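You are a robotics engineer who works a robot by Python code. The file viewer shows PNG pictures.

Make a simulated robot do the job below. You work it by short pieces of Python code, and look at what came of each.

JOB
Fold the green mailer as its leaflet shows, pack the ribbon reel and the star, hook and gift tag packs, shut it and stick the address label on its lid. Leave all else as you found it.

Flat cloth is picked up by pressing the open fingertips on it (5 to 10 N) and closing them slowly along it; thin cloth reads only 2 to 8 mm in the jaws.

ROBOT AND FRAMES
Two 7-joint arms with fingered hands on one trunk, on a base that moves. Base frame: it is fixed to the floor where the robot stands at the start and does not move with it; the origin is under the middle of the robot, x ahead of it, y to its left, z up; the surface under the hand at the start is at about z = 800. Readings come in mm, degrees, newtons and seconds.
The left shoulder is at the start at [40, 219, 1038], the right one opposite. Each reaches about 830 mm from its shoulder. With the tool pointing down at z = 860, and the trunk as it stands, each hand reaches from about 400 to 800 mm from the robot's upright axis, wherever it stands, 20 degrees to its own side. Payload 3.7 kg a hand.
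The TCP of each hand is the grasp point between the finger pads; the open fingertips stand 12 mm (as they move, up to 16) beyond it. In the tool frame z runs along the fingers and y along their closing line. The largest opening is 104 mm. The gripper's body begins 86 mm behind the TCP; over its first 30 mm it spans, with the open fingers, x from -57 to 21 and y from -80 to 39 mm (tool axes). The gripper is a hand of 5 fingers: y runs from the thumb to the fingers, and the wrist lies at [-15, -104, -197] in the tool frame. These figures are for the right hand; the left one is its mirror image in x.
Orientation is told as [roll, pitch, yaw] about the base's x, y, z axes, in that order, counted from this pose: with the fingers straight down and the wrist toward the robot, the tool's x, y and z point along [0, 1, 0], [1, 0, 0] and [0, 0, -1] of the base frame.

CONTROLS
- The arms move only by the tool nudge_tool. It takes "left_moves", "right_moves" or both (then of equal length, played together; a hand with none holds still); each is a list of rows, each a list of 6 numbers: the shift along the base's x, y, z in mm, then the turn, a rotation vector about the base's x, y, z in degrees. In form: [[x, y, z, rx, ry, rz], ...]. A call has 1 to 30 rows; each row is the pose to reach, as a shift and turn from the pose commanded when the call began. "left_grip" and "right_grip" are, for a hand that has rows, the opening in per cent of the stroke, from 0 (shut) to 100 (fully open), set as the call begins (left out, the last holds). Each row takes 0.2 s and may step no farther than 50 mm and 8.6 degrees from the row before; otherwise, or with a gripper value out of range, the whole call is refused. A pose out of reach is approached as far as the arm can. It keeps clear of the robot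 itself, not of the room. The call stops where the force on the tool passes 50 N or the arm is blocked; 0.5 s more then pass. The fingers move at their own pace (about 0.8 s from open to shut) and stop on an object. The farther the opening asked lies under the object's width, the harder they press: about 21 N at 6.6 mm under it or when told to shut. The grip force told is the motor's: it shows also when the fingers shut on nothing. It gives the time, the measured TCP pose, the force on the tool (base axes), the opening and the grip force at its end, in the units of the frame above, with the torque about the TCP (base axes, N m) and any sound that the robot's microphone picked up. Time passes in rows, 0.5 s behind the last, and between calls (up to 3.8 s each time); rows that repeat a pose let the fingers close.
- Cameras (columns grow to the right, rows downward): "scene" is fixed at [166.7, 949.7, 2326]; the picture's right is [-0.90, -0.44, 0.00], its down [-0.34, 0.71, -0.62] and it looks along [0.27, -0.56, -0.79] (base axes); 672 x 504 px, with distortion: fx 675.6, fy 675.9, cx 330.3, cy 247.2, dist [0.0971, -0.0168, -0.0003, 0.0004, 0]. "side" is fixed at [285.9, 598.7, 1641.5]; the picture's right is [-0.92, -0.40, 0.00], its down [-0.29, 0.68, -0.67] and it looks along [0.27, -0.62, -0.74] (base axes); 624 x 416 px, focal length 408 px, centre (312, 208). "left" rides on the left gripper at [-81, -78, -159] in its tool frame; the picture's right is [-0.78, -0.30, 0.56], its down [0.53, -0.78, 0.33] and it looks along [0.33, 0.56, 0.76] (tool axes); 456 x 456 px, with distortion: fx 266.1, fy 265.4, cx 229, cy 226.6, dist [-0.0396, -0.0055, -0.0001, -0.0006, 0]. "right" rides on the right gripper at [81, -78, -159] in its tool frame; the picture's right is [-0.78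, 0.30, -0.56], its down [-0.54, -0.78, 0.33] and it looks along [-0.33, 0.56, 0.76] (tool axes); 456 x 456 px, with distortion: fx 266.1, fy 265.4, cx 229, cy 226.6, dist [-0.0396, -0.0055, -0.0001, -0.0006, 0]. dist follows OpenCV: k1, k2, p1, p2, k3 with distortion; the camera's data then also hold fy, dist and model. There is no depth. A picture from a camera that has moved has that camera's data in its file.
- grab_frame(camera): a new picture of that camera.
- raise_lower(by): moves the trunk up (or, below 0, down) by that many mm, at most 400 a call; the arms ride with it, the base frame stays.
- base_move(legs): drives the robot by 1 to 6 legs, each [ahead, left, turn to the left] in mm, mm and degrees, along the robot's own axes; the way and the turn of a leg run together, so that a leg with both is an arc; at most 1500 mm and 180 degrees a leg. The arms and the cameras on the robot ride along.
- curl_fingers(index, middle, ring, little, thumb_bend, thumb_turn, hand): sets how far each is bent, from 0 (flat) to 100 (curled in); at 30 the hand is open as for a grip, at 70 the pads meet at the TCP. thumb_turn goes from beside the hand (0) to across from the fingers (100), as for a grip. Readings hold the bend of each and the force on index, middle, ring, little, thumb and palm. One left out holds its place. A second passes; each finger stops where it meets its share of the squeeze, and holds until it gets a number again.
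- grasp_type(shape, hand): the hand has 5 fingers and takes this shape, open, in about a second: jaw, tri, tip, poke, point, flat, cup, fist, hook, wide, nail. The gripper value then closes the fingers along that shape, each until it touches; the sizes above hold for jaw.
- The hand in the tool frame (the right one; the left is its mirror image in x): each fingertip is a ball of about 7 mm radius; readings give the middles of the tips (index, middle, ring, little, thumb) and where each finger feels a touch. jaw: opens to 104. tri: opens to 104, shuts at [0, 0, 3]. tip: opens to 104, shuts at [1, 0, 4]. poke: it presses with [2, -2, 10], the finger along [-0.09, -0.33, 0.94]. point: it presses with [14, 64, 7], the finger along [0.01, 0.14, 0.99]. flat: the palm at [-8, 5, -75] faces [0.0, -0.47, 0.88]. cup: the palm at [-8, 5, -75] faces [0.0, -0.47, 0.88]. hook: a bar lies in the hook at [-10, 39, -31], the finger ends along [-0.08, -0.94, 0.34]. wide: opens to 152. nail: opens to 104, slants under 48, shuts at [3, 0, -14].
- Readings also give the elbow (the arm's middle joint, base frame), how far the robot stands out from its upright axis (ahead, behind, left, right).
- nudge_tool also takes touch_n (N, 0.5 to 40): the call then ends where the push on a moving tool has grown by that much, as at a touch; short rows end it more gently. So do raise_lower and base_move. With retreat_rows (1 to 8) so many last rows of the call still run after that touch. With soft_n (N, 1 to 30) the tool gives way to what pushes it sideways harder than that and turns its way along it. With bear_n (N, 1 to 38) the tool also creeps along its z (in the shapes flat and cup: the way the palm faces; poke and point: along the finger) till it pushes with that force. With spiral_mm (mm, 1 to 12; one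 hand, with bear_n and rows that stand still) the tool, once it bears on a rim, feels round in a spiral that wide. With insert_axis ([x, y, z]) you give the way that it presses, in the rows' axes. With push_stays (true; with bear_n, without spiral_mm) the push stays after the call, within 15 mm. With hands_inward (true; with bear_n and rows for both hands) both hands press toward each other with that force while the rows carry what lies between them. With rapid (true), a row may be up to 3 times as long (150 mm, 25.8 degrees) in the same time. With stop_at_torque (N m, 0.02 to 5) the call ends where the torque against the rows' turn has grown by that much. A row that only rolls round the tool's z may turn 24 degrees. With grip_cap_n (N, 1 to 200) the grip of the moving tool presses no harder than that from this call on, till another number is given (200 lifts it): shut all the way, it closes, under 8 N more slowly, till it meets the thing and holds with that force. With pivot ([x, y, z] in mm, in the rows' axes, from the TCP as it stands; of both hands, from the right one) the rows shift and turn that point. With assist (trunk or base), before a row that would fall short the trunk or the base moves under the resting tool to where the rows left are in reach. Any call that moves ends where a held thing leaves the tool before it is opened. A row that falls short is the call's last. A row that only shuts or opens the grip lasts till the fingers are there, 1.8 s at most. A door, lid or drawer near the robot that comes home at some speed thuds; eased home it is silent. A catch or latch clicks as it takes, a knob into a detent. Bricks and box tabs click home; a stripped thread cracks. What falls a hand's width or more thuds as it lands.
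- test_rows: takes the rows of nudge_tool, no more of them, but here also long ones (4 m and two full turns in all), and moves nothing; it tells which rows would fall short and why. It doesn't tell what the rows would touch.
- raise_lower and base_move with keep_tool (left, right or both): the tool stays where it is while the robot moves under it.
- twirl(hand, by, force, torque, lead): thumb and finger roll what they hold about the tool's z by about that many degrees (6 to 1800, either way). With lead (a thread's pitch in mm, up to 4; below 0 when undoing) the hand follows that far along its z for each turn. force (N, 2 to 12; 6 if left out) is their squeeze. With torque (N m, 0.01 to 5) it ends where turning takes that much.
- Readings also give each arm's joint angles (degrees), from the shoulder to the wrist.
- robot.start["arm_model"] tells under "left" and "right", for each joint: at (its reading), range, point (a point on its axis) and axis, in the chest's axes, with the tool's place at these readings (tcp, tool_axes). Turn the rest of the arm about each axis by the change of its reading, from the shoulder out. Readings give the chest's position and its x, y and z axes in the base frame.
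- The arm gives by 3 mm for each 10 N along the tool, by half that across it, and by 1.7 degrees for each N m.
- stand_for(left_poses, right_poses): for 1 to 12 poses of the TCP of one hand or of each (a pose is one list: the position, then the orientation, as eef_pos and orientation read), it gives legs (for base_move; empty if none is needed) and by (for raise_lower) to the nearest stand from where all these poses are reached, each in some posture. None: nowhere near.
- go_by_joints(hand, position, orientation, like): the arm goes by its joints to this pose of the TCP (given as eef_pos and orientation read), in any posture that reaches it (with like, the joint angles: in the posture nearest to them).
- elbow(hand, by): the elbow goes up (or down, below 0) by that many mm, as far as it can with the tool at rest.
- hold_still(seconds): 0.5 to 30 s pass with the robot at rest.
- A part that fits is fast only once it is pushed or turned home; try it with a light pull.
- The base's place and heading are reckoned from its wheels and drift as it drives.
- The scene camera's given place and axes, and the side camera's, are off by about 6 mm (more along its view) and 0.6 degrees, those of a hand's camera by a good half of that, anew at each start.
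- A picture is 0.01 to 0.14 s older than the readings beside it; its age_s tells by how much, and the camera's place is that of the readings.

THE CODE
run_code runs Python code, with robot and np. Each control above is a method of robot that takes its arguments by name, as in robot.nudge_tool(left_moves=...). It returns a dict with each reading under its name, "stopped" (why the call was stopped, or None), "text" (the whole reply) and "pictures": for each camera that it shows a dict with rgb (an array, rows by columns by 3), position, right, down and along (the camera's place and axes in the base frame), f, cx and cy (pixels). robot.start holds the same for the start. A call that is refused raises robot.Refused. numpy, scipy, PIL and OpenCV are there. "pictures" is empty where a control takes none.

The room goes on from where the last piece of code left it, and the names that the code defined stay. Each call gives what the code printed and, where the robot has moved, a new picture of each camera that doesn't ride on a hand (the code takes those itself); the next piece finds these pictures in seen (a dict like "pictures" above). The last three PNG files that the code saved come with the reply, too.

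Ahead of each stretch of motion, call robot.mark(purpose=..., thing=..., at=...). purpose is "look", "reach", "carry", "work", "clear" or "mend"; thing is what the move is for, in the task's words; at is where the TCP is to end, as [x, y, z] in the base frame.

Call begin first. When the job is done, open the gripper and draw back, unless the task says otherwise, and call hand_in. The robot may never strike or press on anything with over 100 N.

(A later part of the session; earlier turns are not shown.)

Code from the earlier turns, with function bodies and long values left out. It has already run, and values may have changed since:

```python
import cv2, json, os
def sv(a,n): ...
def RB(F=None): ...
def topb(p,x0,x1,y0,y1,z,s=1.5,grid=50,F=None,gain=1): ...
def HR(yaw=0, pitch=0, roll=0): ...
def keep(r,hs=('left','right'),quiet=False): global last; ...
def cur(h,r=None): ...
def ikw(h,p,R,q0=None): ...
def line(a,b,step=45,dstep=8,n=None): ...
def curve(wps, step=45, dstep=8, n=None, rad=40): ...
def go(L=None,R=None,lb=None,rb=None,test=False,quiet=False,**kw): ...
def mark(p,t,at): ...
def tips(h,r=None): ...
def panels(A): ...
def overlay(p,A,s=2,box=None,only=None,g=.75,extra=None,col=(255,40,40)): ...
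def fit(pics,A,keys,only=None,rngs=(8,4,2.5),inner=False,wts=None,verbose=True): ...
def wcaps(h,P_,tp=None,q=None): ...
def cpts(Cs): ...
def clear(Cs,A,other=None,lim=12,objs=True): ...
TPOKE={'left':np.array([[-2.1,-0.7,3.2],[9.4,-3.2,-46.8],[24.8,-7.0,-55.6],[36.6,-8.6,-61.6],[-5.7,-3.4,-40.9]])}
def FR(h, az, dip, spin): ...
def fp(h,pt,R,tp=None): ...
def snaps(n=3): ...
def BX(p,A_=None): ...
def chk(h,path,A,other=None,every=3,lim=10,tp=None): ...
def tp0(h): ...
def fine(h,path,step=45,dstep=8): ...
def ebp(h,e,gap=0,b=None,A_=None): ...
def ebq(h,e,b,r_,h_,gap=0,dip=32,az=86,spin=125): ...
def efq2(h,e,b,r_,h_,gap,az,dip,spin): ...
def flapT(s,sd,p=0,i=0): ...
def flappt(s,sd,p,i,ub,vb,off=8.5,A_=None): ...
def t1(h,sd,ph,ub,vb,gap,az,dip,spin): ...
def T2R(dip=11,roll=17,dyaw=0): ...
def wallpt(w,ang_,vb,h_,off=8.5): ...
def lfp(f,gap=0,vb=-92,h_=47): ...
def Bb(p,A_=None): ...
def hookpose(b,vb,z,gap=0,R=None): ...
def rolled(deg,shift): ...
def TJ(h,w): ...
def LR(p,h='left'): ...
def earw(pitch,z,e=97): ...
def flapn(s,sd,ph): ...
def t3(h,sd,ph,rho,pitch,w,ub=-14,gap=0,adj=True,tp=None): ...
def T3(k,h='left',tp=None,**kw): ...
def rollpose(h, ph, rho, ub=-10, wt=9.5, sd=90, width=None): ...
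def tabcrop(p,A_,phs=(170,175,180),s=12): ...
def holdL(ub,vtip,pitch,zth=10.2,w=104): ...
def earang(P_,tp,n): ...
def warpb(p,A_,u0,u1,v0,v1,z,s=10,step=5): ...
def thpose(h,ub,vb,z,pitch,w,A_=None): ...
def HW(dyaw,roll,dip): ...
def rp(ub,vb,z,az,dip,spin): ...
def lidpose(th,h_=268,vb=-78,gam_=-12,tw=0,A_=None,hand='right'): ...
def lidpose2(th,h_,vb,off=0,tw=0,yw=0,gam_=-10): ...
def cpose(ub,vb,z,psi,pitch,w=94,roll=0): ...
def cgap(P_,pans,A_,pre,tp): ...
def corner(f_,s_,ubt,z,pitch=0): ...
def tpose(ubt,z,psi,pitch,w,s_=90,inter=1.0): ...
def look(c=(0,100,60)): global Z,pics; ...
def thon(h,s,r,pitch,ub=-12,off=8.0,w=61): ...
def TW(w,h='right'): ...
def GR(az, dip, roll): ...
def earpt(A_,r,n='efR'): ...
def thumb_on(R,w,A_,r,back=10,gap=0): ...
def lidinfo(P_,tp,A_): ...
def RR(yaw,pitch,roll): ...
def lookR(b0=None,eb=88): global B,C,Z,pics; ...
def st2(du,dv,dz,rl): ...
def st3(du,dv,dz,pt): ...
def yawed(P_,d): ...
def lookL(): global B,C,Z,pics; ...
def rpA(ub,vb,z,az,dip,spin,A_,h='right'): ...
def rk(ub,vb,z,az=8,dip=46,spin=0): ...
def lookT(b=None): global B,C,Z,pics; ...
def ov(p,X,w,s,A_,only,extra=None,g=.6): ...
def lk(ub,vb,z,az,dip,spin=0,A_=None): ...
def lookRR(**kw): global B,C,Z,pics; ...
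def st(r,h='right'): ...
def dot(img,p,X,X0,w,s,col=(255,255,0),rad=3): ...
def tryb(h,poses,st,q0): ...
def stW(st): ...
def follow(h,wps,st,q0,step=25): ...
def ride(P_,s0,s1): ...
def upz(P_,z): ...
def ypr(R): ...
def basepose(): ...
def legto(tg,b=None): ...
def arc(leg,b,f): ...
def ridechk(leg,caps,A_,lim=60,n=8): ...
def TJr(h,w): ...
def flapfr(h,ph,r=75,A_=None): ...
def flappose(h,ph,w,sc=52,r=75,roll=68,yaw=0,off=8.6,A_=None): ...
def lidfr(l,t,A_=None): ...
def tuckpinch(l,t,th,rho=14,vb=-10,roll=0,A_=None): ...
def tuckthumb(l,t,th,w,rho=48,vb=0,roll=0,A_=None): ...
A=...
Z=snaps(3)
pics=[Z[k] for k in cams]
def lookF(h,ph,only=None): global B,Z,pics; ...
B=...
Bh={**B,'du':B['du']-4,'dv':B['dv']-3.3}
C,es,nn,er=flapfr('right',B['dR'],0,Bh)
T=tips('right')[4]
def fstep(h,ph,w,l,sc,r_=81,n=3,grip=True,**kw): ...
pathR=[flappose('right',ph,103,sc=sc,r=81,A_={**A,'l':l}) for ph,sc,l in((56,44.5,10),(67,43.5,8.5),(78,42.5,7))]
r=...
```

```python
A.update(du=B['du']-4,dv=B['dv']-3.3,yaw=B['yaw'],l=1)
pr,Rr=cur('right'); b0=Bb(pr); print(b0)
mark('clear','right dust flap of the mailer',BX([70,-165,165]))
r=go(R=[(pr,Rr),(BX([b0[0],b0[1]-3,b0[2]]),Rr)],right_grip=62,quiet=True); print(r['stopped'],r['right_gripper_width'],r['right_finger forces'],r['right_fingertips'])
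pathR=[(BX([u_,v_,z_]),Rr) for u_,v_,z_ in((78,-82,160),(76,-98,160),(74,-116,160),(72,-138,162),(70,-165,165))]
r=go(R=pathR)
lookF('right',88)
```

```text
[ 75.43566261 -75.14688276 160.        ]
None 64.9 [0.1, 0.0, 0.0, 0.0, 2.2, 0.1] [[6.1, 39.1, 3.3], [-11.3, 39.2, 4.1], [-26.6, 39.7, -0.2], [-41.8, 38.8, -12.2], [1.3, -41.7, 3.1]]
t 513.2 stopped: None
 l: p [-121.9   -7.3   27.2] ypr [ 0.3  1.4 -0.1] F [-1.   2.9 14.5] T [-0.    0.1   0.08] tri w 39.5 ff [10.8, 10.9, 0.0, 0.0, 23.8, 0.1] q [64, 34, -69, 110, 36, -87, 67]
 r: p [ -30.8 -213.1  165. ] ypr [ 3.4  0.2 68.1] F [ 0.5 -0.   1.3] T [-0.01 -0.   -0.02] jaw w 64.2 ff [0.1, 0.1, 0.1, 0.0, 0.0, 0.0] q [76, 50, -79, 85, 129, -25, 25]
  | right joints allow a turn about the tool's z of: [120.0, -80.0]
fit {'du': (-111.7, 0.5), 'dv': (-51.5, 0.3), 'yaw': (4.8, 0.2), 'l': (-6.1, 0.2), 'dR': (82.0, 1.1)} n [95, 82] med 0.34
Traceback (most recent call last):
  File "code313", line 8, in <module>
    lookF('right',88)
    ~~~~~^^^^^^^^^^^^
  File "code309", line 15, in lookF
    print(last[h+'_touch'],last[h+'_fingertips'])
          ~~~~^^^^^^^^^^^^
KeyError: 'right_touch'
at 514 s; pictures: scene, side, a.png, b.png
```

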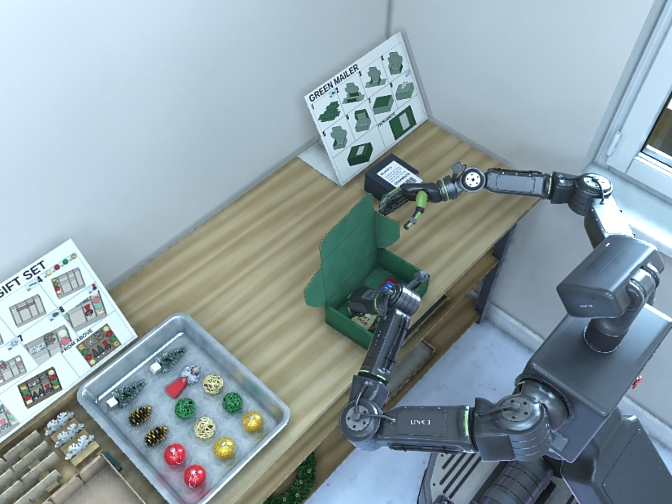

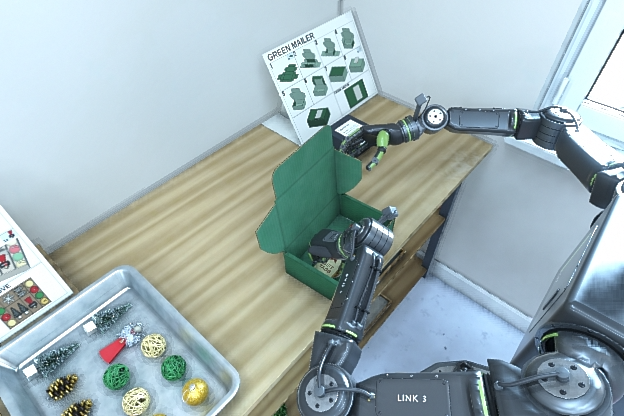

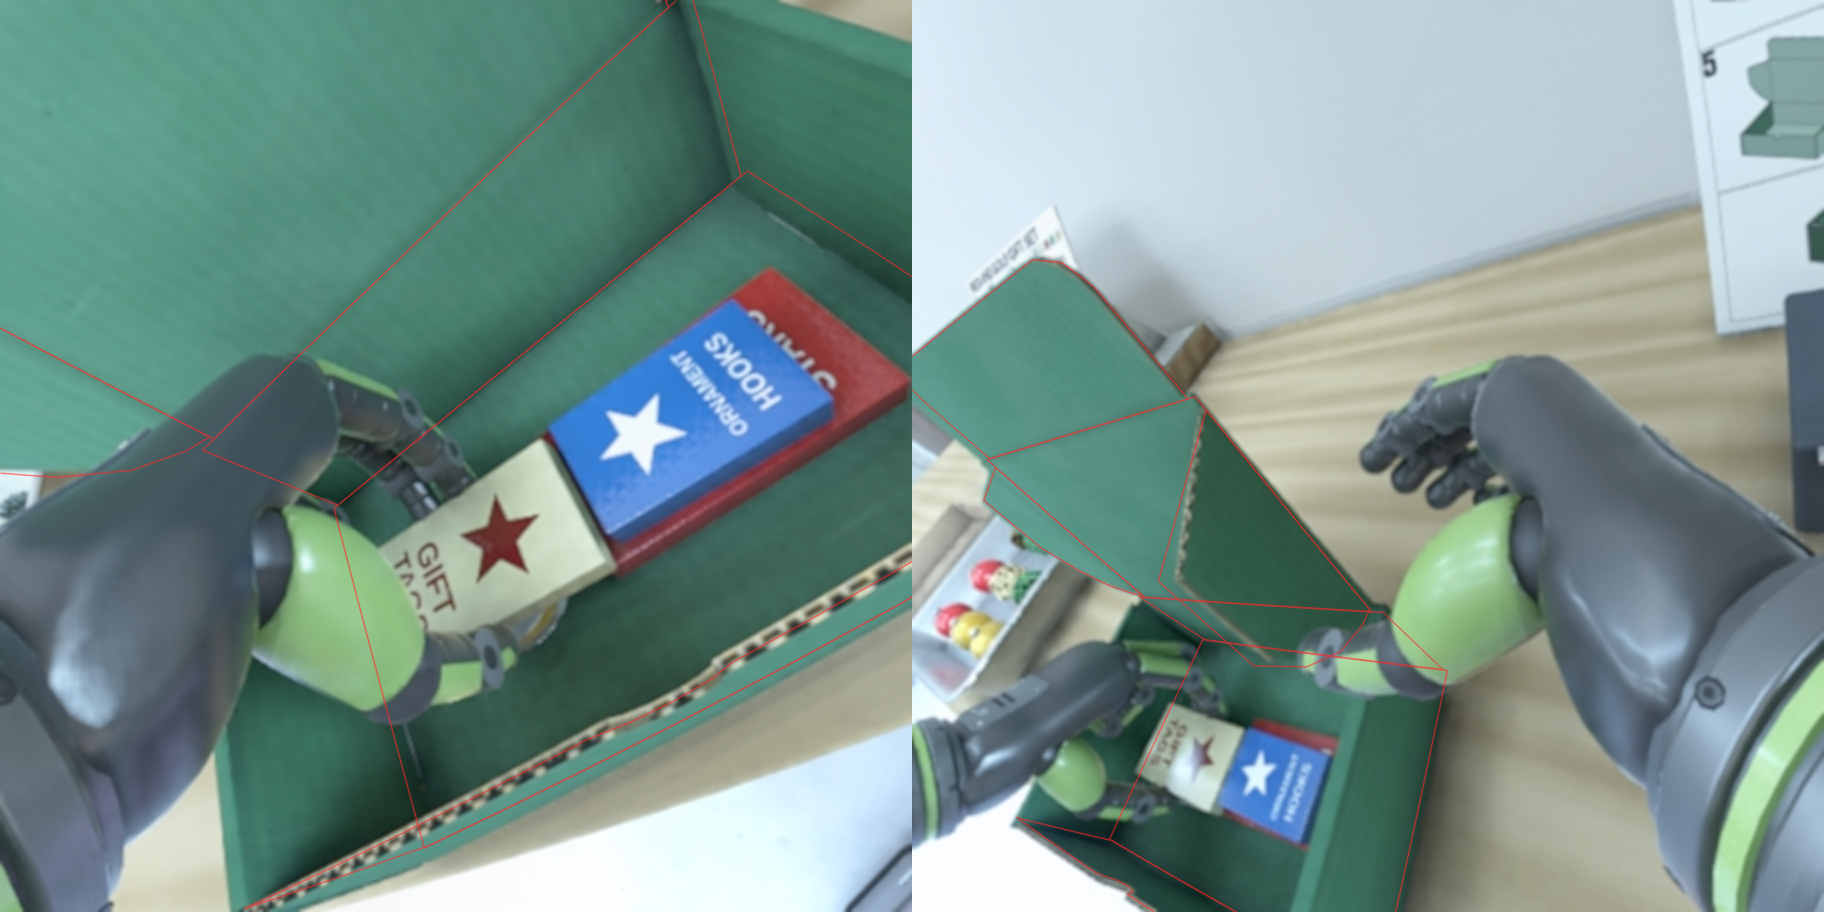

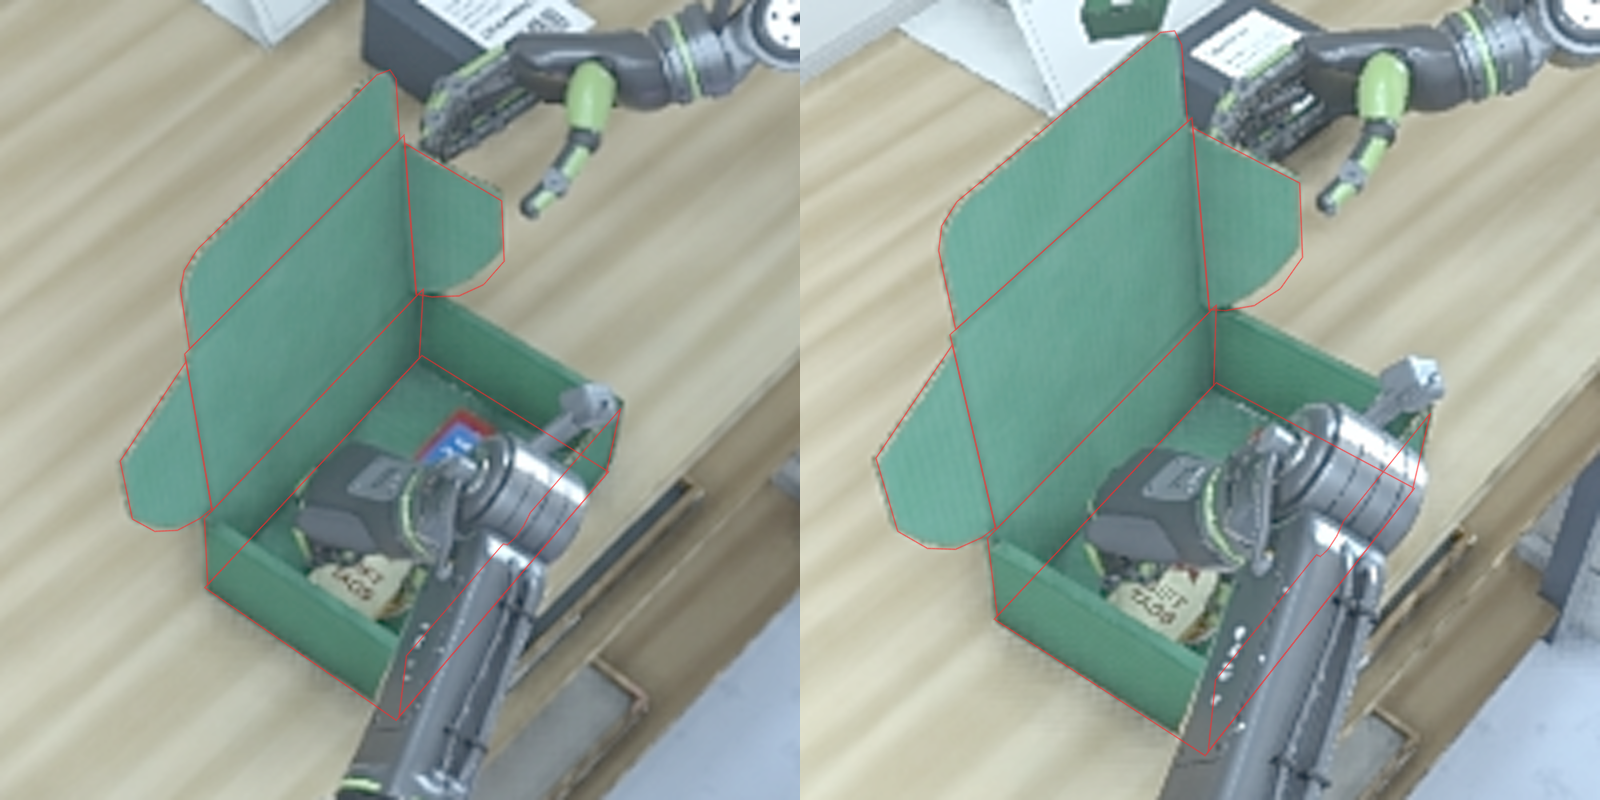

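```python
def fitangle(pics_,A_,key,vals,only):
    # coarse scan then fit
    out=[]
    for v in vals:
        Bq=fit(pics_,{**A_,key:v},[key],rngs=(3,2),only=only,verbose=False); out.append(round(Bq[key],1))
    return out
Z=snaps(5); pics=[Z['scene'],Z['side']]
print(fitangle(pics,B,'dR',(66,70,74,78),['dR']))
Bh={**B,'du':B['du']-4,'dv':B['dv']-3.3}
print(fitangle([Z['right']],Bh,'dR',(70,74,78),['dR']))
B['dR']=74;Bh['dR']=74
sv(np.hstack([ov(Z['scene'],BX([50,-110,140]),100,7,B,['b','l','dR','iR']),ov(Z['side'],BX([50,-110,140]),100,7,B,['b','l','dR','iR']),cv2.resize(overlay(Z['right'],Bh,2,only=['b','l','dR','iR']),(700,700))]),'b.png')
```

```text
[58.0, 81.2, 81.6, 81.5]
[72.1, 72.1, 78.0]
at 514 s; pictures: none, as the robot has not moved
```

```python
ims=[]
for v in(68,73,78):
    B['dR']=v;Bh['dR']=v
    ims.append(np.hstack([ov(Z['scene'],BX([50,-110,140]),80,6,B,['b','l','dR','iR']),ov(Z['side'],BX([50,-110,140]),80,6,B,['b','l','dR','iR']),overlay(Z['right'],Bh,3,(100,180,260,340),only=['b','l','dR','iR'])]))
sv(np.vstack(ims),'c.png')
```

```text
at 514 s; pictures: c.png
```

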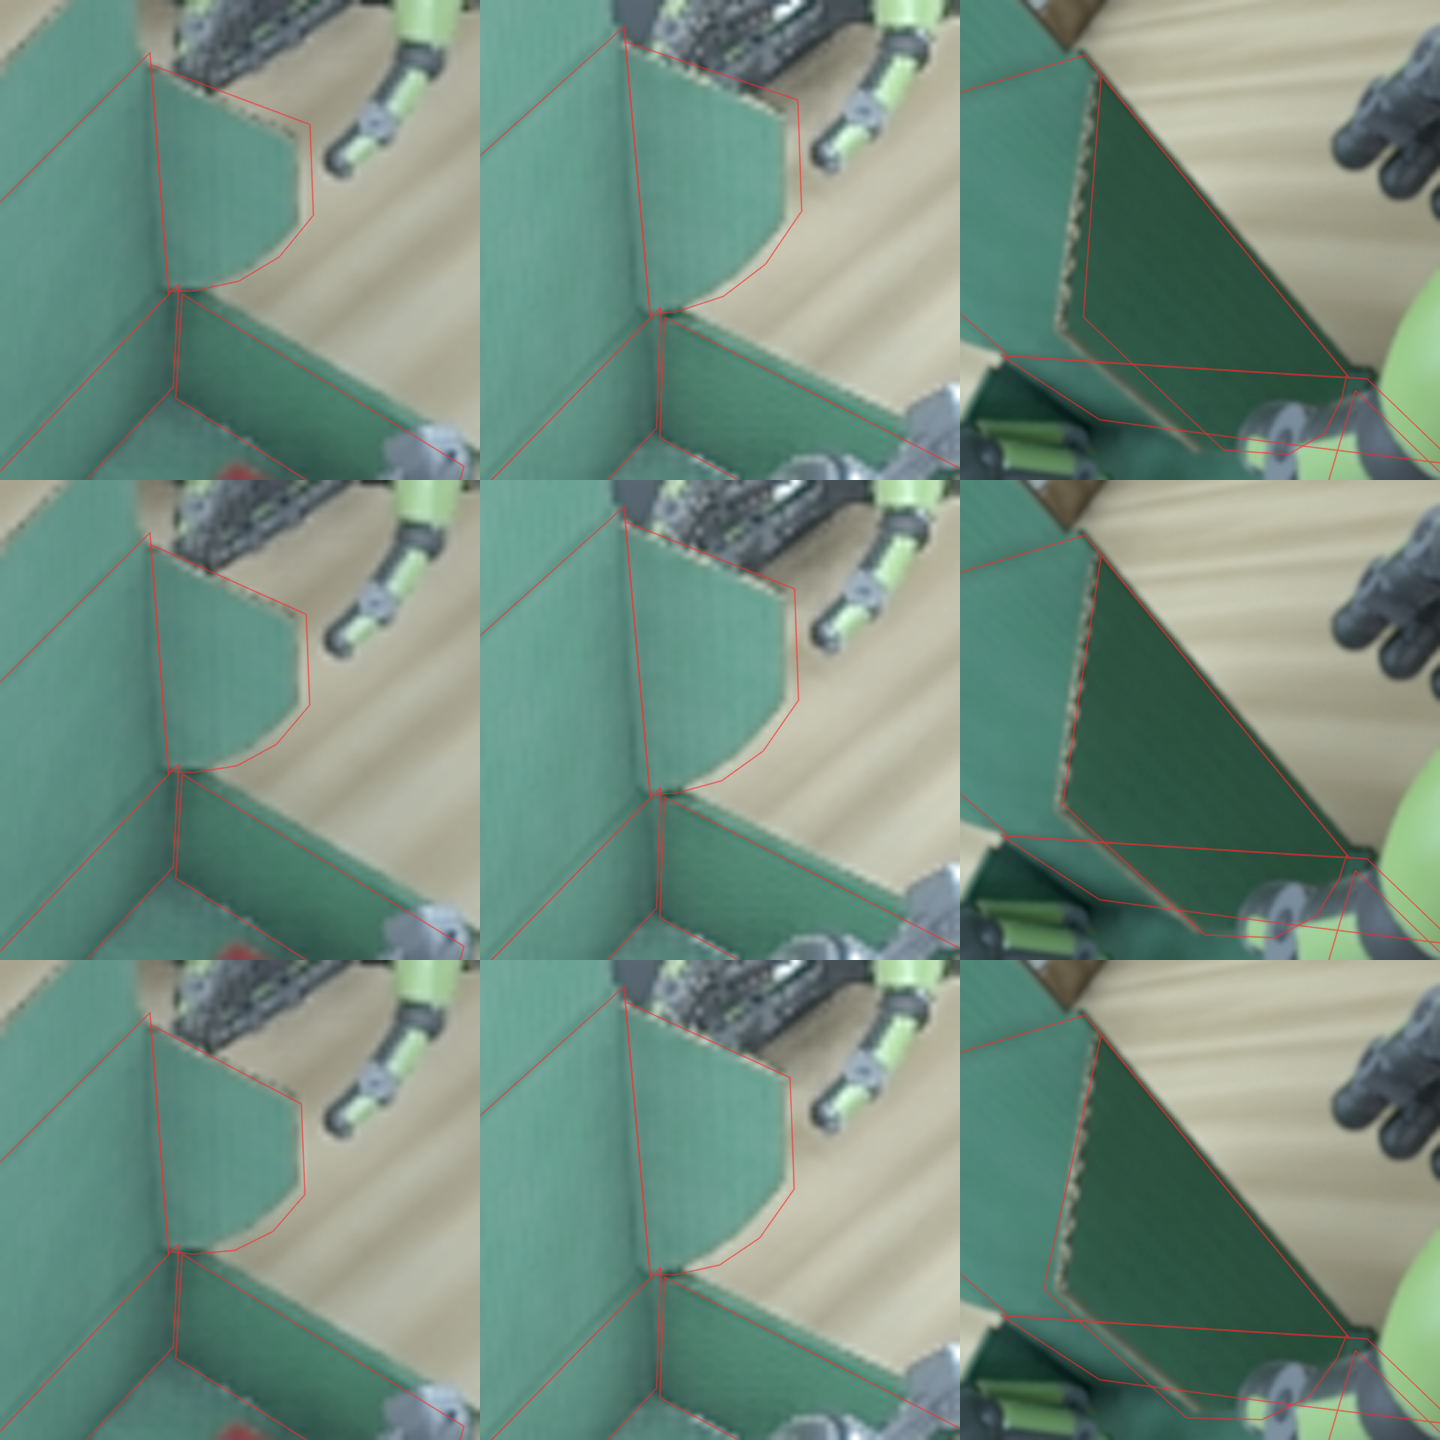

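```python
A.update(du=B['du']-4,dv=B['dv']-3.3,yaw=B['yaw'],l=-6.1,dR=78,t=1.5,dL=1.2)
print({k:round(v,1) for k,v in A.items()})
def rkk(ub,vb,z,az,dip,spin=0,A_=None): return fp('right',BX([ub,vb,z],A_),FR('right',(A_ or A)['yaw']+az,dip,spin),TPOKE['right'][0])
def tuckpinchL(l,t,th,rho=14,vb=55,roll=0,A_=None): return tuckpinch(l,t,th,rho,vb,roll,A_)
LP=[wcaps('left',tuckpinchL(-6,t_,th),tp=TJr('left',2)) for t_,th in((40,50),(75,85))]
out=[]
for az in(20,35,50,65):
  for dip in(88,78,68):
    for spin in(-20,0,20):
        P_=rkk(-3,-35,38,az,dip,spin); Cs=wcaps('right',P_,tp=TPOKE['right'])
        c={**clear(Cs,A,LP[0],lim=40,objs=False)}; c2=clear(Cs,None,LP[1],lim=40,objs=False)
        c={k:v for k,v in {**c,**{k+'2':v for k,v in c2.items()}}.items() if 'base' not in k}
        m=min(c.values()) if c else 40
        out.append((m,az,dip,spin,ypr(P_[1]).tolist(),sorted(c.items(),key=lambda x:x[1])[:2]))
for o in sorted(out,key=lambda x:-x[0])[:8]: print(o)
```

```text
{'du': -115.7, 'dv': -54.8, 'yaw': 4.8, 'b': 88.3, 'l': -6.1, 'dR': 78, 'f': 89.5, 'efR': 86, 'ebR': 86, 'dL': 1.2, 'ebL': 90, 'efL': 90, 'sL': 90, 'pL': 88, 'iL': 92, 'sR': 89, 'pR': 88, 'iR': 92, 't': 1.5, 'tv': 0, 'dz': 0}
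(18.9, 65, 88, 20, [50.0, 21.0, 6.0], [('palm-dR', 18.9), ('t1-pR', 19.3)])
(18.6, 20, 88, -20, [45.0, 21.0, 5.0], [('t1-f', 18.6), ('cuff-pR', 20.7)])
(16.8, 50, 88, 0, [55.0, 21.0, 5.0], [('t1-pR', 16.8), ('t1-iR', 16.8)])
(15.8, 35, 88, 0, [40.0, 21.0, 5.0], [('t1-f', 15.8), ('cam-OTHER2', 17.9)])
(14.9, 35, 88, -20, [60.0, 21.0, 5.0], [('t1-pR', 14.9), ('t1-iR', 14.9)])
(13.5, 50, 88, 20, [35.0, 21.0, 6.0], [('t1-f', 13.5), ('cuff-OTHER2', 13.7)])
(7.9, 35, 78, -20, [62.0, 30.0, 1.0], [('t1-pR', 7.9), ('t1-iR', 7.9)])
(5.7, 20, 78, -20, [47.0, 30.0, 1.0], [('cuff-f', 5.7), ('cuff-pR', 5.9)])
at 514 s; pictures: none, as the robot has not moved
```

```python
out=[]
qseed=[90,40,-100,90,60,-50,70]
for az in(0,20,40,60,80,100):
  for dip in(80,72,64,56):
    for spin in(-60,-40,-20,0,20,40):
        P_=rkk(28,-118.5,87.3,az,dip,spin); Cs=wcaps('right',P_,tp=TPOKE['right'])
        X,rr,nm=cpts(Cs); Xb=np.array([Bb(x) for x in X]); inner=Xb[:,1]+rr   # most inward v of every sphere
        nm=np.array(nm); idx=np.array([n[0]=='i' for n in nm])
        Rr_=np.hypot(80-Xb[:,0],Xb[:,2]-79)-rr
        oth=(~idx)&(Rr_<230); worst=inner[oth].max()
        # funnel: inward limit of the index finger at heights 12 and 25 mm above the tip
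        f=[inner[idx&(abs(Xb[:,2]-87.3-hh)<5)].max() if (idx&(abs(Xb[:,2]-87.3-hh)<5)).any() else -999 for hh in(12,25,45)]
        if worst<-117 and max(f)<-111.8:
            q,e,m,_=ikw('right',*P_,qseed)
            out.append((round(f[1],1),round(f[0],1),round(f[2],1),round(worst,1),az,dip,spin,ypr(P_[1]).tolist(),round(e),round(m),q.round().astype(int).tolist()))
for o in sorted(out,key=lambda x:-x[0])[:14]: print(o)
```

```text
(np.float64(-112.2), np.float64(-111.9), np.float64(-115.6), np.float64(-119.3), 60, 72, 20, [41.0, 36.0, 13.0], 0, 43, [85, 50, -102, 101, 44, -1, 51])
(np.float64(-112.3), np.float64(-112.0), np.float64(-114.7), np.float64(-120.7), 40, 72, 20, [21.0, 36.0, 13.0], 0, 31, [60, 48, -72, 113, 12, -36, 72])
(np.float64(-112.7), np.float64(-112.0), np.float64(-116.4), np.float64(-120.6), 40, 64, 0, [45.0, 45.0, 5.0], 0, 40, [63, 51, -79, 104, 9, -3, 67])
(np.float64(-113.0), np.float64(-112.4), np.float64(-117.2), np.float64(-120.5), 80, 72, 40, [39.0, 32.0, 19.0], 0, 33, [94, 47, -114, 98, 35, 5, 71])
(np.float64(-113.7), np.float64(-112.9), np.float64(-117.6), np.float64(-122.9), 60, 72, 40, [19.0, 32.0, 19.0], 0, 33, [62, 48, -73, 111, 21, -33, 70])
(np.float64(-114.2), np.float64(-113.2), np.float64(-118.4), np.float64(-122.4), 40, 64, 20, [18.0, 43.0, 17.0], 0, 31, [50, 48, -66, 113, -4, -30, 81])
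(np.float64(-114.5), np.float64(-113.2), np.float64(-122.2), np.float64(-124.4), 40, 56, 0, [45.0, 53.0, 5.0], 0, 42, [46, 48, -61, 102, -12, 2, 77])
(np.float64(-114.8), np.float64(-113.3), np.float64(-120.7), np.float64(-124.3), 60, 64, 20, [38.0, 43.0, 17.0], 0, 44, [69, 51, -86, 100, 21, 3, 66])
(np.float64(-114.9), np.float64(-113.3), np.float64(-121.5), np.float64(-117.6), 100, 64, 40, [55.0, 38.0, 26.0], 0, 47, [43, 24, -24, 75, 103, -66, -43])
(np.float64(-115.0), np.float64(-113.3), np.float64(-121.6), np.float64(-118.3), 80, 64, 20, [58.0, 43.0, 17.0], 0, 54, [76, 45, -93, 80, -2, 35, 90])
(np.float64(-115.9), np.float64(-113.9), np.float64(-122.9), np.float64(-125.7), 80, 64, 40, [35.0, 38.0, 26.0], 0, 47, [81, 50, -100, 96, 28, 9, 74])
(np.float64(-116.1), np.float64(-114.1), np.float64(-123.9), np.float64(-122.8), 40, 56, 20, [14.0, 50.0, 23.0], 0, 33, [38, 45, -56, 111, -20, -23, 89])
(np.float64(-116.3), np.float64(-114.2), np.float64(-122.6), np.float64(-124.1), 60, 64, 40, [15.0, 38.0, 26.0], 0, 33, [53, 49, -67, 111, 9, -26, 80])
(np.float64(-116.4), np.float64(-114.0), np.float64(-127.2), np.float64(-121.9), 60, 56, 0, [65.0, 53.0, 5.0], 0, 61, [67, 47, -85, 83, 7, 34, 68])
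at 514 s; pictures: none, as the robot has not moved
```

```python
pl,Rl=cur('left'); pr,Rr=cur('right')
TP0=tuckpinchL(A['l'],A['t'],-6.5); print(Bb(TP0[0]))
H_,K_,ev,el,nl,et,nt=lidfr(A['l'],A['t'])
Lh=(TP0[0]+et*85,TP0[1])
pathL=[(pl+[0,0,4.5],Rl)]*3+[(pl+[0,0,18],Rl)]+curve([(pl+[0,0,18],Rl),(pl+[-3,0,120],Rl),(BX([25,55,335]),HR(A['yaw'],-3,0)),Lh],step=42,dstep=8,rad=45)
Ra=rkk(-3,-35,38,50,88,5); Rh=(Ra[0]+[-12,-12,95],Ra[1])
pathR=curve([(pr,Rr),(BX([10,-215,165]),HR(15,5,50)),(BX([-70,-150,160]),HR(35,15,20)),Rh],rad=45,n=len(pathL))
print(len(pathL))
chk('left',pathL,A,other=pathR,every=2,lim=22,tp=TJr('left',66))
chk('right',pathR,A,every=1,lim=25)
print(clear(wcaps('right',Rh,tp=TJr('right',104)),A,lim=25),clear(wcaps('left',Lh,tp=TJr('left',104)),A,lim=25))
print(go(L=pathL,R=pathR,test=True).split('\n')[0])
```

```text
[102.64242357  55.         246.55300824]
13
l 0 [-122.   -7.   32.] e0 m34 [76, 36, -83, 110, 42, -81, 75] {'l1-pL': 14.0, 'l1-iL': 14.0, 'l2-pL': 14.5, 'l2-iL': 14.5, 'm1-b': 14.8, 'm2-b': 15.3, 'm1-l': 16.3}
l 2 [-122.   -7.   32.] e0 m34 [78, 36, -86, 110, 43, -80, 76] {'l1-pL': 14.0, 'l1-iL': 14.0, 'l2-pL': 14.5, 'l2-iL': 14.5, 'm1-b': 14.8, 'm2-b': 15.3, 'm1-l': 16.3}
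l 4 [-123.   -7.   86.] e0 m33 [89, 37, -89, 111, 52, -81, 77] {}
l 6 [-121.   -6.  167.] e0 m33 [103, 36, -91, 108, 66, -82, 75] {}
l 8 [-109.   -2.  247.] e0 m31 [114, 33, -92, 98, 79, -84, 68] {}
l 10 [-87.   2. 323.] e0 m26 [121, 26, -92, 81, 87, -89, 57] {}
l 12 [ -9.   9. 331.] e0 m25 [115, 13, -87, 47, 83, -90, 38] {}
r 0 [ -46. -228.  165.] e0 m57 [54, 44, -42, 87, 99, -46, 34] {}
r 1 [ -62. -243.  165.] e0 m55 [49, 42, -31, 89, 93, -57, 32] {}
r 2 [ -77. -252.  165.] e0 m53 [48, 43, -28, 91, 91, -61, 29] {}
r 3 [ -92. -255.  164.] e0 m49 [48, 45, -29, 95, 91, -62, 27] {}
r 4 [-107. -252.  164.] e0 m45 [49, 47, -31, 99, 91, -62, 25] {}
r 5 [-121. -245.  163.] e0 m41 [51, 49, -34, 103, 89, -61, 25] {}
r 6 [-136. -236.  162.] e0 m37 [53, 51, -38, 107, 87, -59, 25] {}
r 7 [-149. -225.  161.] e0 m33 [56, 53, -42, 111, 85, -58, 25] {}
r 8 [-158. -210.  159.] e0 m29 [59, 53, -47, 115, 82, -57, 26] {}
r 9 [-161. -190.  155.] e0 m28 [62, 51, -52, 116, 77, -56, 26] {'r2-dR': 18.4, 'r3-dR': 19.4, 'l3-dR': 23.6, 'r1-dR': 24.0}
r 10 [-152. -162.  149.] e0 m29 [65, 46, -56, 115, 72, -54, 25] {'l2-dR': 5.5, 'l3-dR': 6.1, 'l1-dR': 13.4, 'r1-dR': 15.5, 'r2-dR': 16.0, 'r3-dR': 20.6}
r 11 [-139. -133.  143.] e0 m32 [66, 41, -59, 112, 68, -53, 22] {'l1-dR': 11.2, 'palm-dR': 13.9, 'l2-dR': 15.6}
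r 12 [-126. -104.  136.] e0 m36 [67, 36, -61, 108, 64, -52, 19] {'palm-dR': 20.2}
{'palm-dR': 20.2} {}
every row is in reach
at 514 s; pictures: scene, side
```

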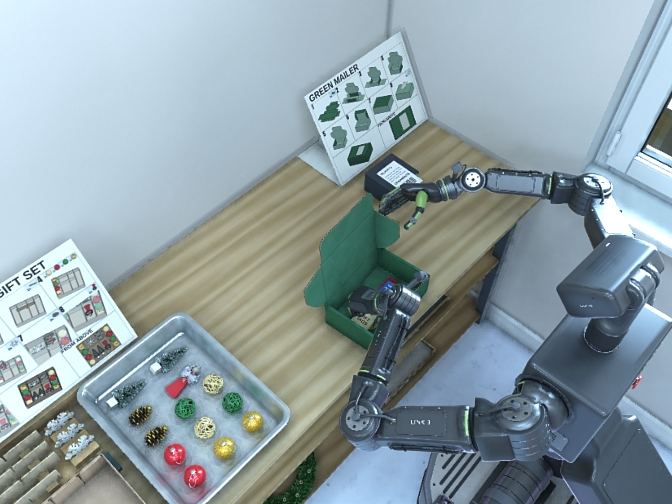

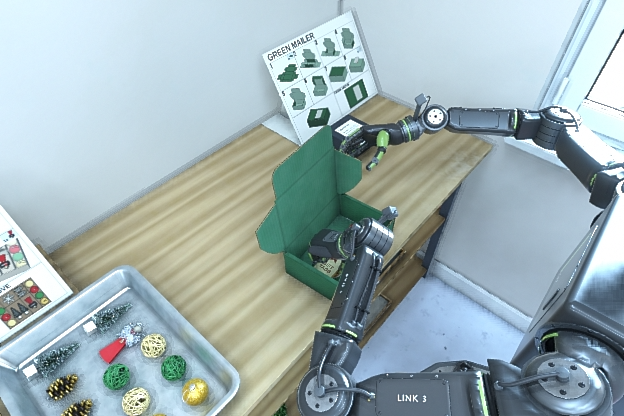

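```python
pathR=curve([(pr,Rr),(BX([5,-215,165]),HR(15,5,50)),(BX([-90,-140,160]),HR(35,15,20)),(BX([-40,-55,145]),Rh[1]),Rh],rad=45,n=15)
pathL=[(pl+[0,0,4.5],Rl)]*3+[(pl+[0,0,8],Rl),(pl+[0,0,22],Rl)]+curve([(pl+[0,0,22],Rl),(pl+[-3,0,120],Rl),(BX([25,55,338]),HR(A['yaw'],-3,0)),(Lh[0]+[0,0,4],Lh[1])],rad=45,n=10)
chk('right',pathR[8:],A,other=pathL[8:],every=1,lim=25,tp=TJr('right',15))
mark('clear','gift tag pack',Lh[0])
r=go(L=pathL[:3],R=pathR[:3],left_grip=62,right_grip=12,quiet=True); print(r['stopped'],r['left_gripper_width'],r['left_finger forces'],r['left_ft_force'],cur('left')[0])
if max(r['left_finger forces'])<1.5 and not r['stopped']:
    mark('reach','tuck flap of the mailer',TP0[0])
    r=go(L=pathL[3:],R=pathR[3:],lb=pathL[2],rb=pathR[2])
```

```text
r 0 [-166. -219.  161.] e0 m28 [75, 62, -68, 116, 90, -44, 29] {}
r 1 [-177. -205.  160.] e0 m25 [70, 59, -62, 119, 83, -48, 31] {}
r 2 [-181. -189.  157.] e0 m23 [68, 56, -60, 121, 78, -51, 31] {}
r 3 [-177. -168.  154.] e0 m24 [68, 51, -60, 120, 73, -52, 30] {}
r 4 [-165. -142.  150.] e0 m26 [68, 46, -61, 118, 68, -52, 28] {}
r 5 [-150. -118.  145.] e0 m30 [68, 40, -62, 114, 65, -52, 24] {}
r 6 [-126. -104.  136.] e0 m36 [68, 36, -62, 108, 65, -51, 20] {'palm-dR': 20.2}
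None 64.1 [0.1, 0.0, 0.1, 0.0, 0.0, 0.0] [0.0, -0.3, 0.0] [-123.0466198    -5.97502971   24.5       ]
t 518.2 stopped: None
 l: p [-10.1  10.9 327.7] ypr [ 4.4 -7.3  0.2] F [-1.6 -0.1  0.6] T [ 0.04 -0.02 -0.01] tri w 64.2 ff [0.0, 0.0, 0.0, 0.0, 0.0, 0.0] q [109, 13, -70, 50, 69, -97, 37]
 r: p [-125.1 -104.3  137. ] ypr [49.8 21.   5.8] F [ 0.1 -0.4  0.1] T [ 0.03 -0.02  0.02] jaw w 12.4 ff [0.1, 0.0, 0.0, 0.0, 0.0, 0.1] q [92, 41, -93, 109, 69, -32, 32]
  | left joints allow a turn about the tool's z of: [50.0, -40.0]
  | right joints allow a turn about the tool's z of: [150.0, 0.0]
at 518 s; pictures: scene, side
```

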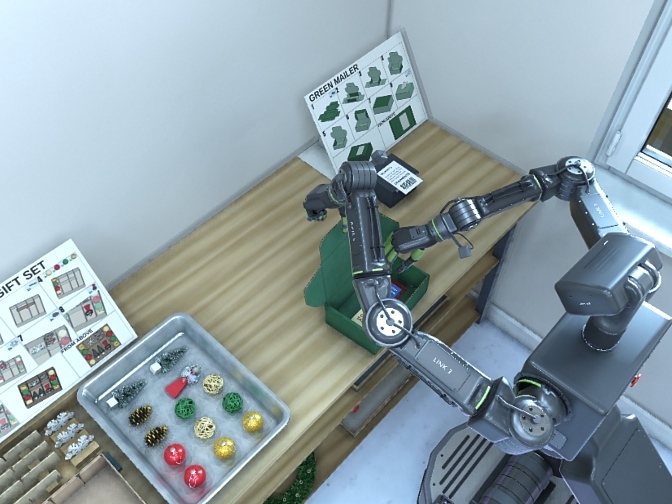

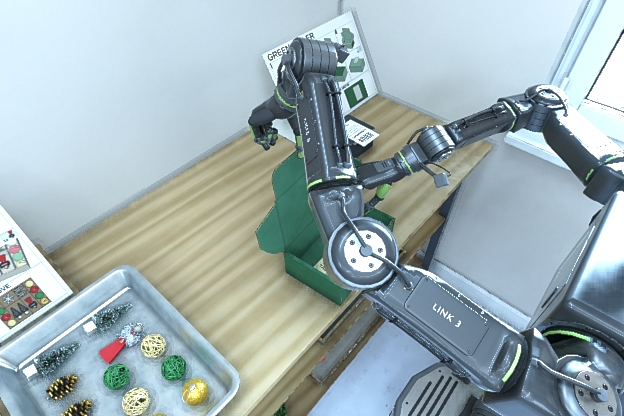

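```python
r=keep(robot.grasp_type(shape='poke',hand='right'),quiet=True)
r=keep(robot.grasp_type(shape='jaw',hand='left'))
Z=snaps(3)
B=fit([Z['scene'],Z['side']],{**A,'du':A['du']+4,'dv':A['dv']+3.3},['du','dv','yaw','l'],rngs=(6,4,2),only=['base','b','l','t','dL','f','sL'])
sv(np.hstack([overlay(Z['left'],A,2,only=['base','f','b','l','t','dL','dR']),overlay(Z['right'],A,2,only=['base','f','b','l','t','dL','dR'])]),'a.png')
sv(topb(Z['right'],-200,-40,-180,60,831,s=4,grid=20),'b.png')
```

```text
t 520.7 stopped: None
 l: p [ -8.8  10.9 326.7] ypr [ 4.6 -7.   0.3] F [-0.5  0.5 -0.2] T [ 0.01 -0.02 -0.01] jaw w 97.7 ff [0.0, 0.1, 0.0, 0.0, 0.0, 0.1] q [109, 13, -70, 50, 68, -97, 37]
 r: p [-124.8 -103.9  136.5] ypr [49.7 21.   5.7] F [-0.7 -0.5 -0.4] T [-0.03 -0.02  0.01] poke w 0.1 ff [0.0, 0.0, 0.0, 0.1, 0.0, 0.0] q [92, 41, -93, 109, 68, -32, 33]
fit {'du': (-113.3, 0.5), 'dv': (-51.5, 0.2), 'yaw': (5.4, 0.2), 'l': (-7.1, 0.2)} n [88, 77] med 0.3
at 522 s; pictures: scene, side, a.png, b.png
```

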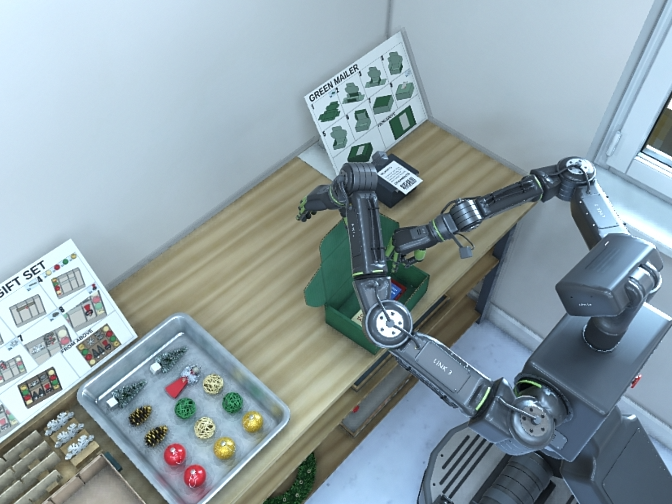

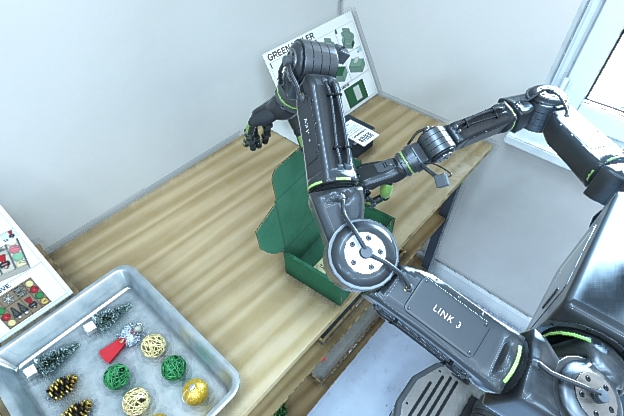

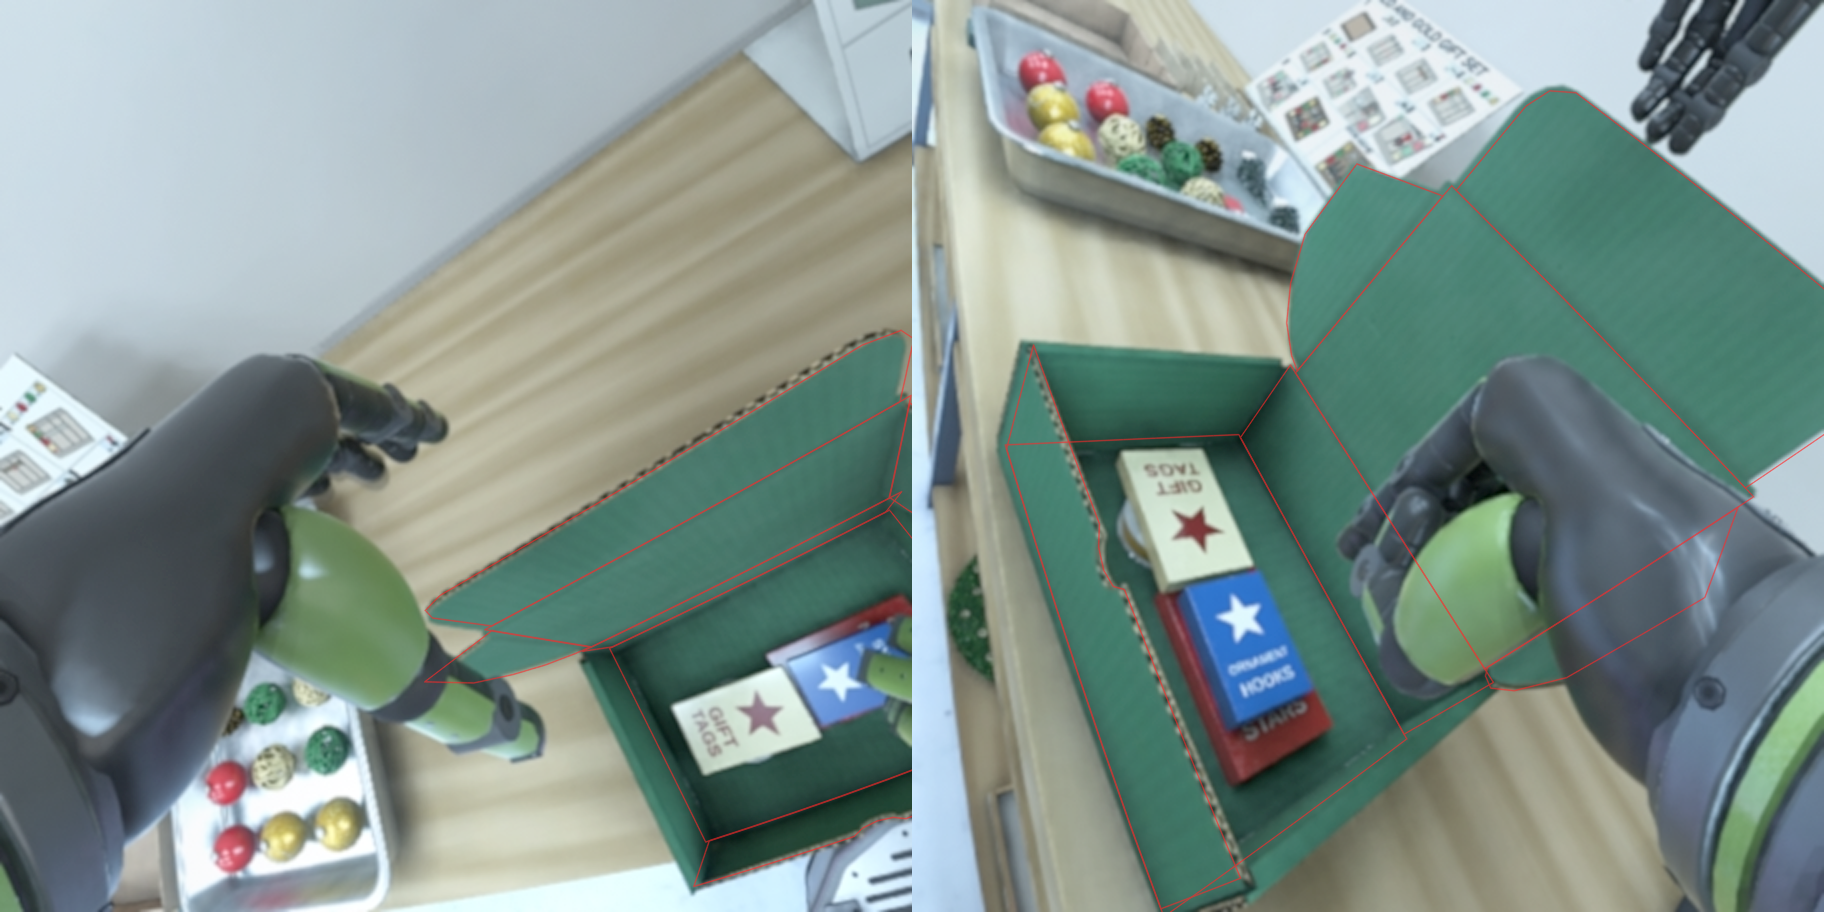

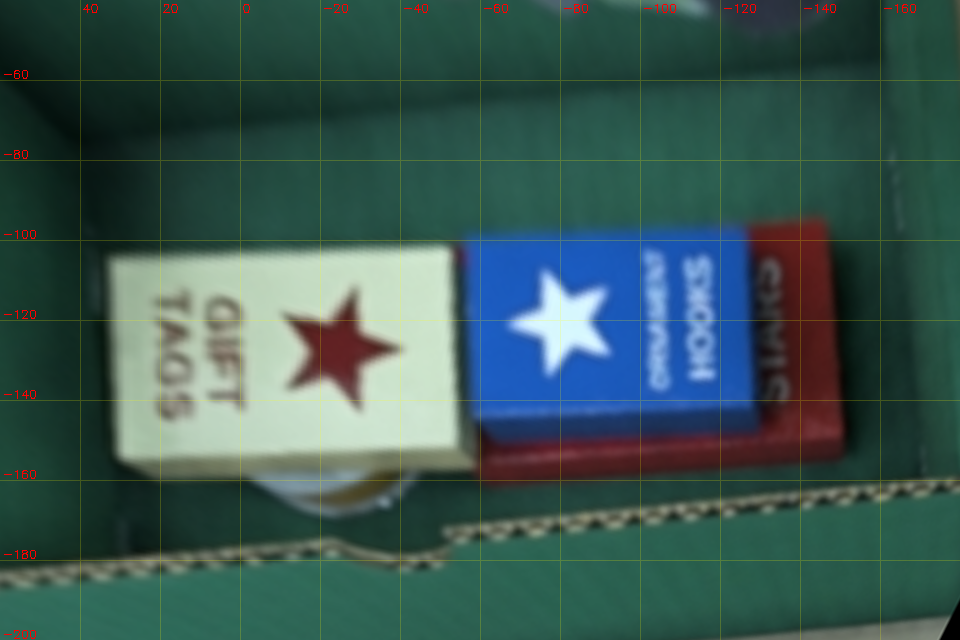

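```python
A.update(du=-116.2,dv=-54.8,yaw=5.0,l=-6.6)
b_=Bb([-120,-86,0]); Ra=rkk(b_[0],b_[1],41,50,88,5)
TP0=tuckpinchL(A['l'],A['t'],-6.5,rho=15)
pathR=curve([cur('right'),(Ra[0]+[0,0,45],Ra[1]),Ra],n=5,rad=20)+[Ra]
pathL=line(cur('left'),TP0,n=5)+[TP0]
chk('right',pathR,A,every=2,lim=15); chk('left',pathL,A,every=2,lim=15,tp=TJr('left',30))
mark('reach','tuck flap of the mailer',TP0[0])
r=go(L=pathL,R=pathR,left_grip=30)
mark('work','hold the mailer down',Ra[0])
r=go(R=[cur('right')]*5,bear_n=15,push_stays=True)
print(tips('right')[0].round(1),np.array([Bb(t) for t in tips('left')]).round(1).tolist())
Z=snaps(2); sv(np.hstack([overlay(Z['left'],A,2,only=['base','f','b','l','t','dL','dR']),overlay(Z['right'],A,2,only=['base','f','b','l','t','dL','dR'])]),'a.png')
```

```text
r 0 [-122.  -98.  119.] e0 m37 [74, 38, -74, 107, 65, -43, 24] {}
r 2 [-119.  -89.   82.] e0 m39 [62, 34, -64, 105, 59, -46, 18] {}
r 4 [-118.  -88.   44.] e0 m41 [54, 32, -61, 103, 56, -45, 14] {}
r 5 [-118.  -88.   44.] e0 m41 [53, 32, -60, 103, 55, -46, 13] {}
l 0 [-10.  11. 311.] e0 m26 [114, 15, -87, 53, 83, -89, 41] {'i3-t': 14.5, 'm3-t': 14.6}
l 2 [-14.  10. 279.] e0 m29 [111, 19, -88, 60, 82, -86, 45] {'i3-t': 13.8, 'm3-t': 13.9, 'r3-t': 13.9, 't3-t': 14.4, 'l3-t': 14.9}
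l 4 [-17.   9. 247.] e0 m31 [108, 21, -88, 66, 79, -84, 49] {'t3-t': 14.0, 'i3-t': 14.2, 'm3-t': 14.2, 'r3-t': 14.2}
l 5 [-17.   9. 247.] e0 m31 [108, 21, -88, 66, 79, -84, 49] {'t3-t': 14.0, 'i3-t': 14.2, 'm3-t': 14.2, 'r3-t': 14.2}
t 523.9 stopped: None
 l: p [-18.    8.4 246.7] ypr [ 5.  -6.7  0. ] F [-0.7 -0.3  0.7] T [-0.02 -0.03  0.01] jaw w 32.3 ff [0.0, 0.0, 0.0, 0.0, 0.1, 0.1] q [100, 20, -73, 67, 67, -93, 47]
 r: p [-120.3  -88.2   43.4] ypr [49.9 21.4  5.4] F [-0.2 -0.4  0.3] T [-0.02 -0.01  0.01] poke w 0.1 ff [0.0, 0.0, 0.0, 0.1, 0.0, 0.0] q [80, 37, -95, 104, 51, -27, 39]
  | left joints allow a turn about the tool's z of: [80.0, -60.0]
  | right joints allow a turn about the tool's z of: [160.0, -10.0]
t 525.2 stopped: None
 l: p [-19.9   7.8 246.9] ypr [ 4.8 -6.5  0. ] F [ 0.5 -0.6  0.1] T [-0.04  0.02 -0.01] jaw w 31.0 ff [0.0, 0.1, 0.0, 0.0, 0.0, 0.1] q [100, 20, -73, 66, 67, -93, 47]
 r: p [-119.   -86.6   38.4] ypr [50.1 22.1  5.3] F [-2.  -0.1 14.9] T [ 0.07 -0.02  0.02] poke w 0.1 ff [15.2, 0.1, 0.0, 0.0, 0.0, 0.0] q [79, 37, -94, 103, 51, -25, 38]
  | right joints allow a turn about the tool's z of: [160.0, -10.0]
[-119.8  -83.3   36.6] [[123.6, 47.8, 239.9], [124.4, 64.6, 240.4], [124.5, 81.5, 244.1], [128.8, 96.8, 256.2], [77.2, 54.5, 246.8]]
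at 525 s; pictures: scene, side, a.png
```

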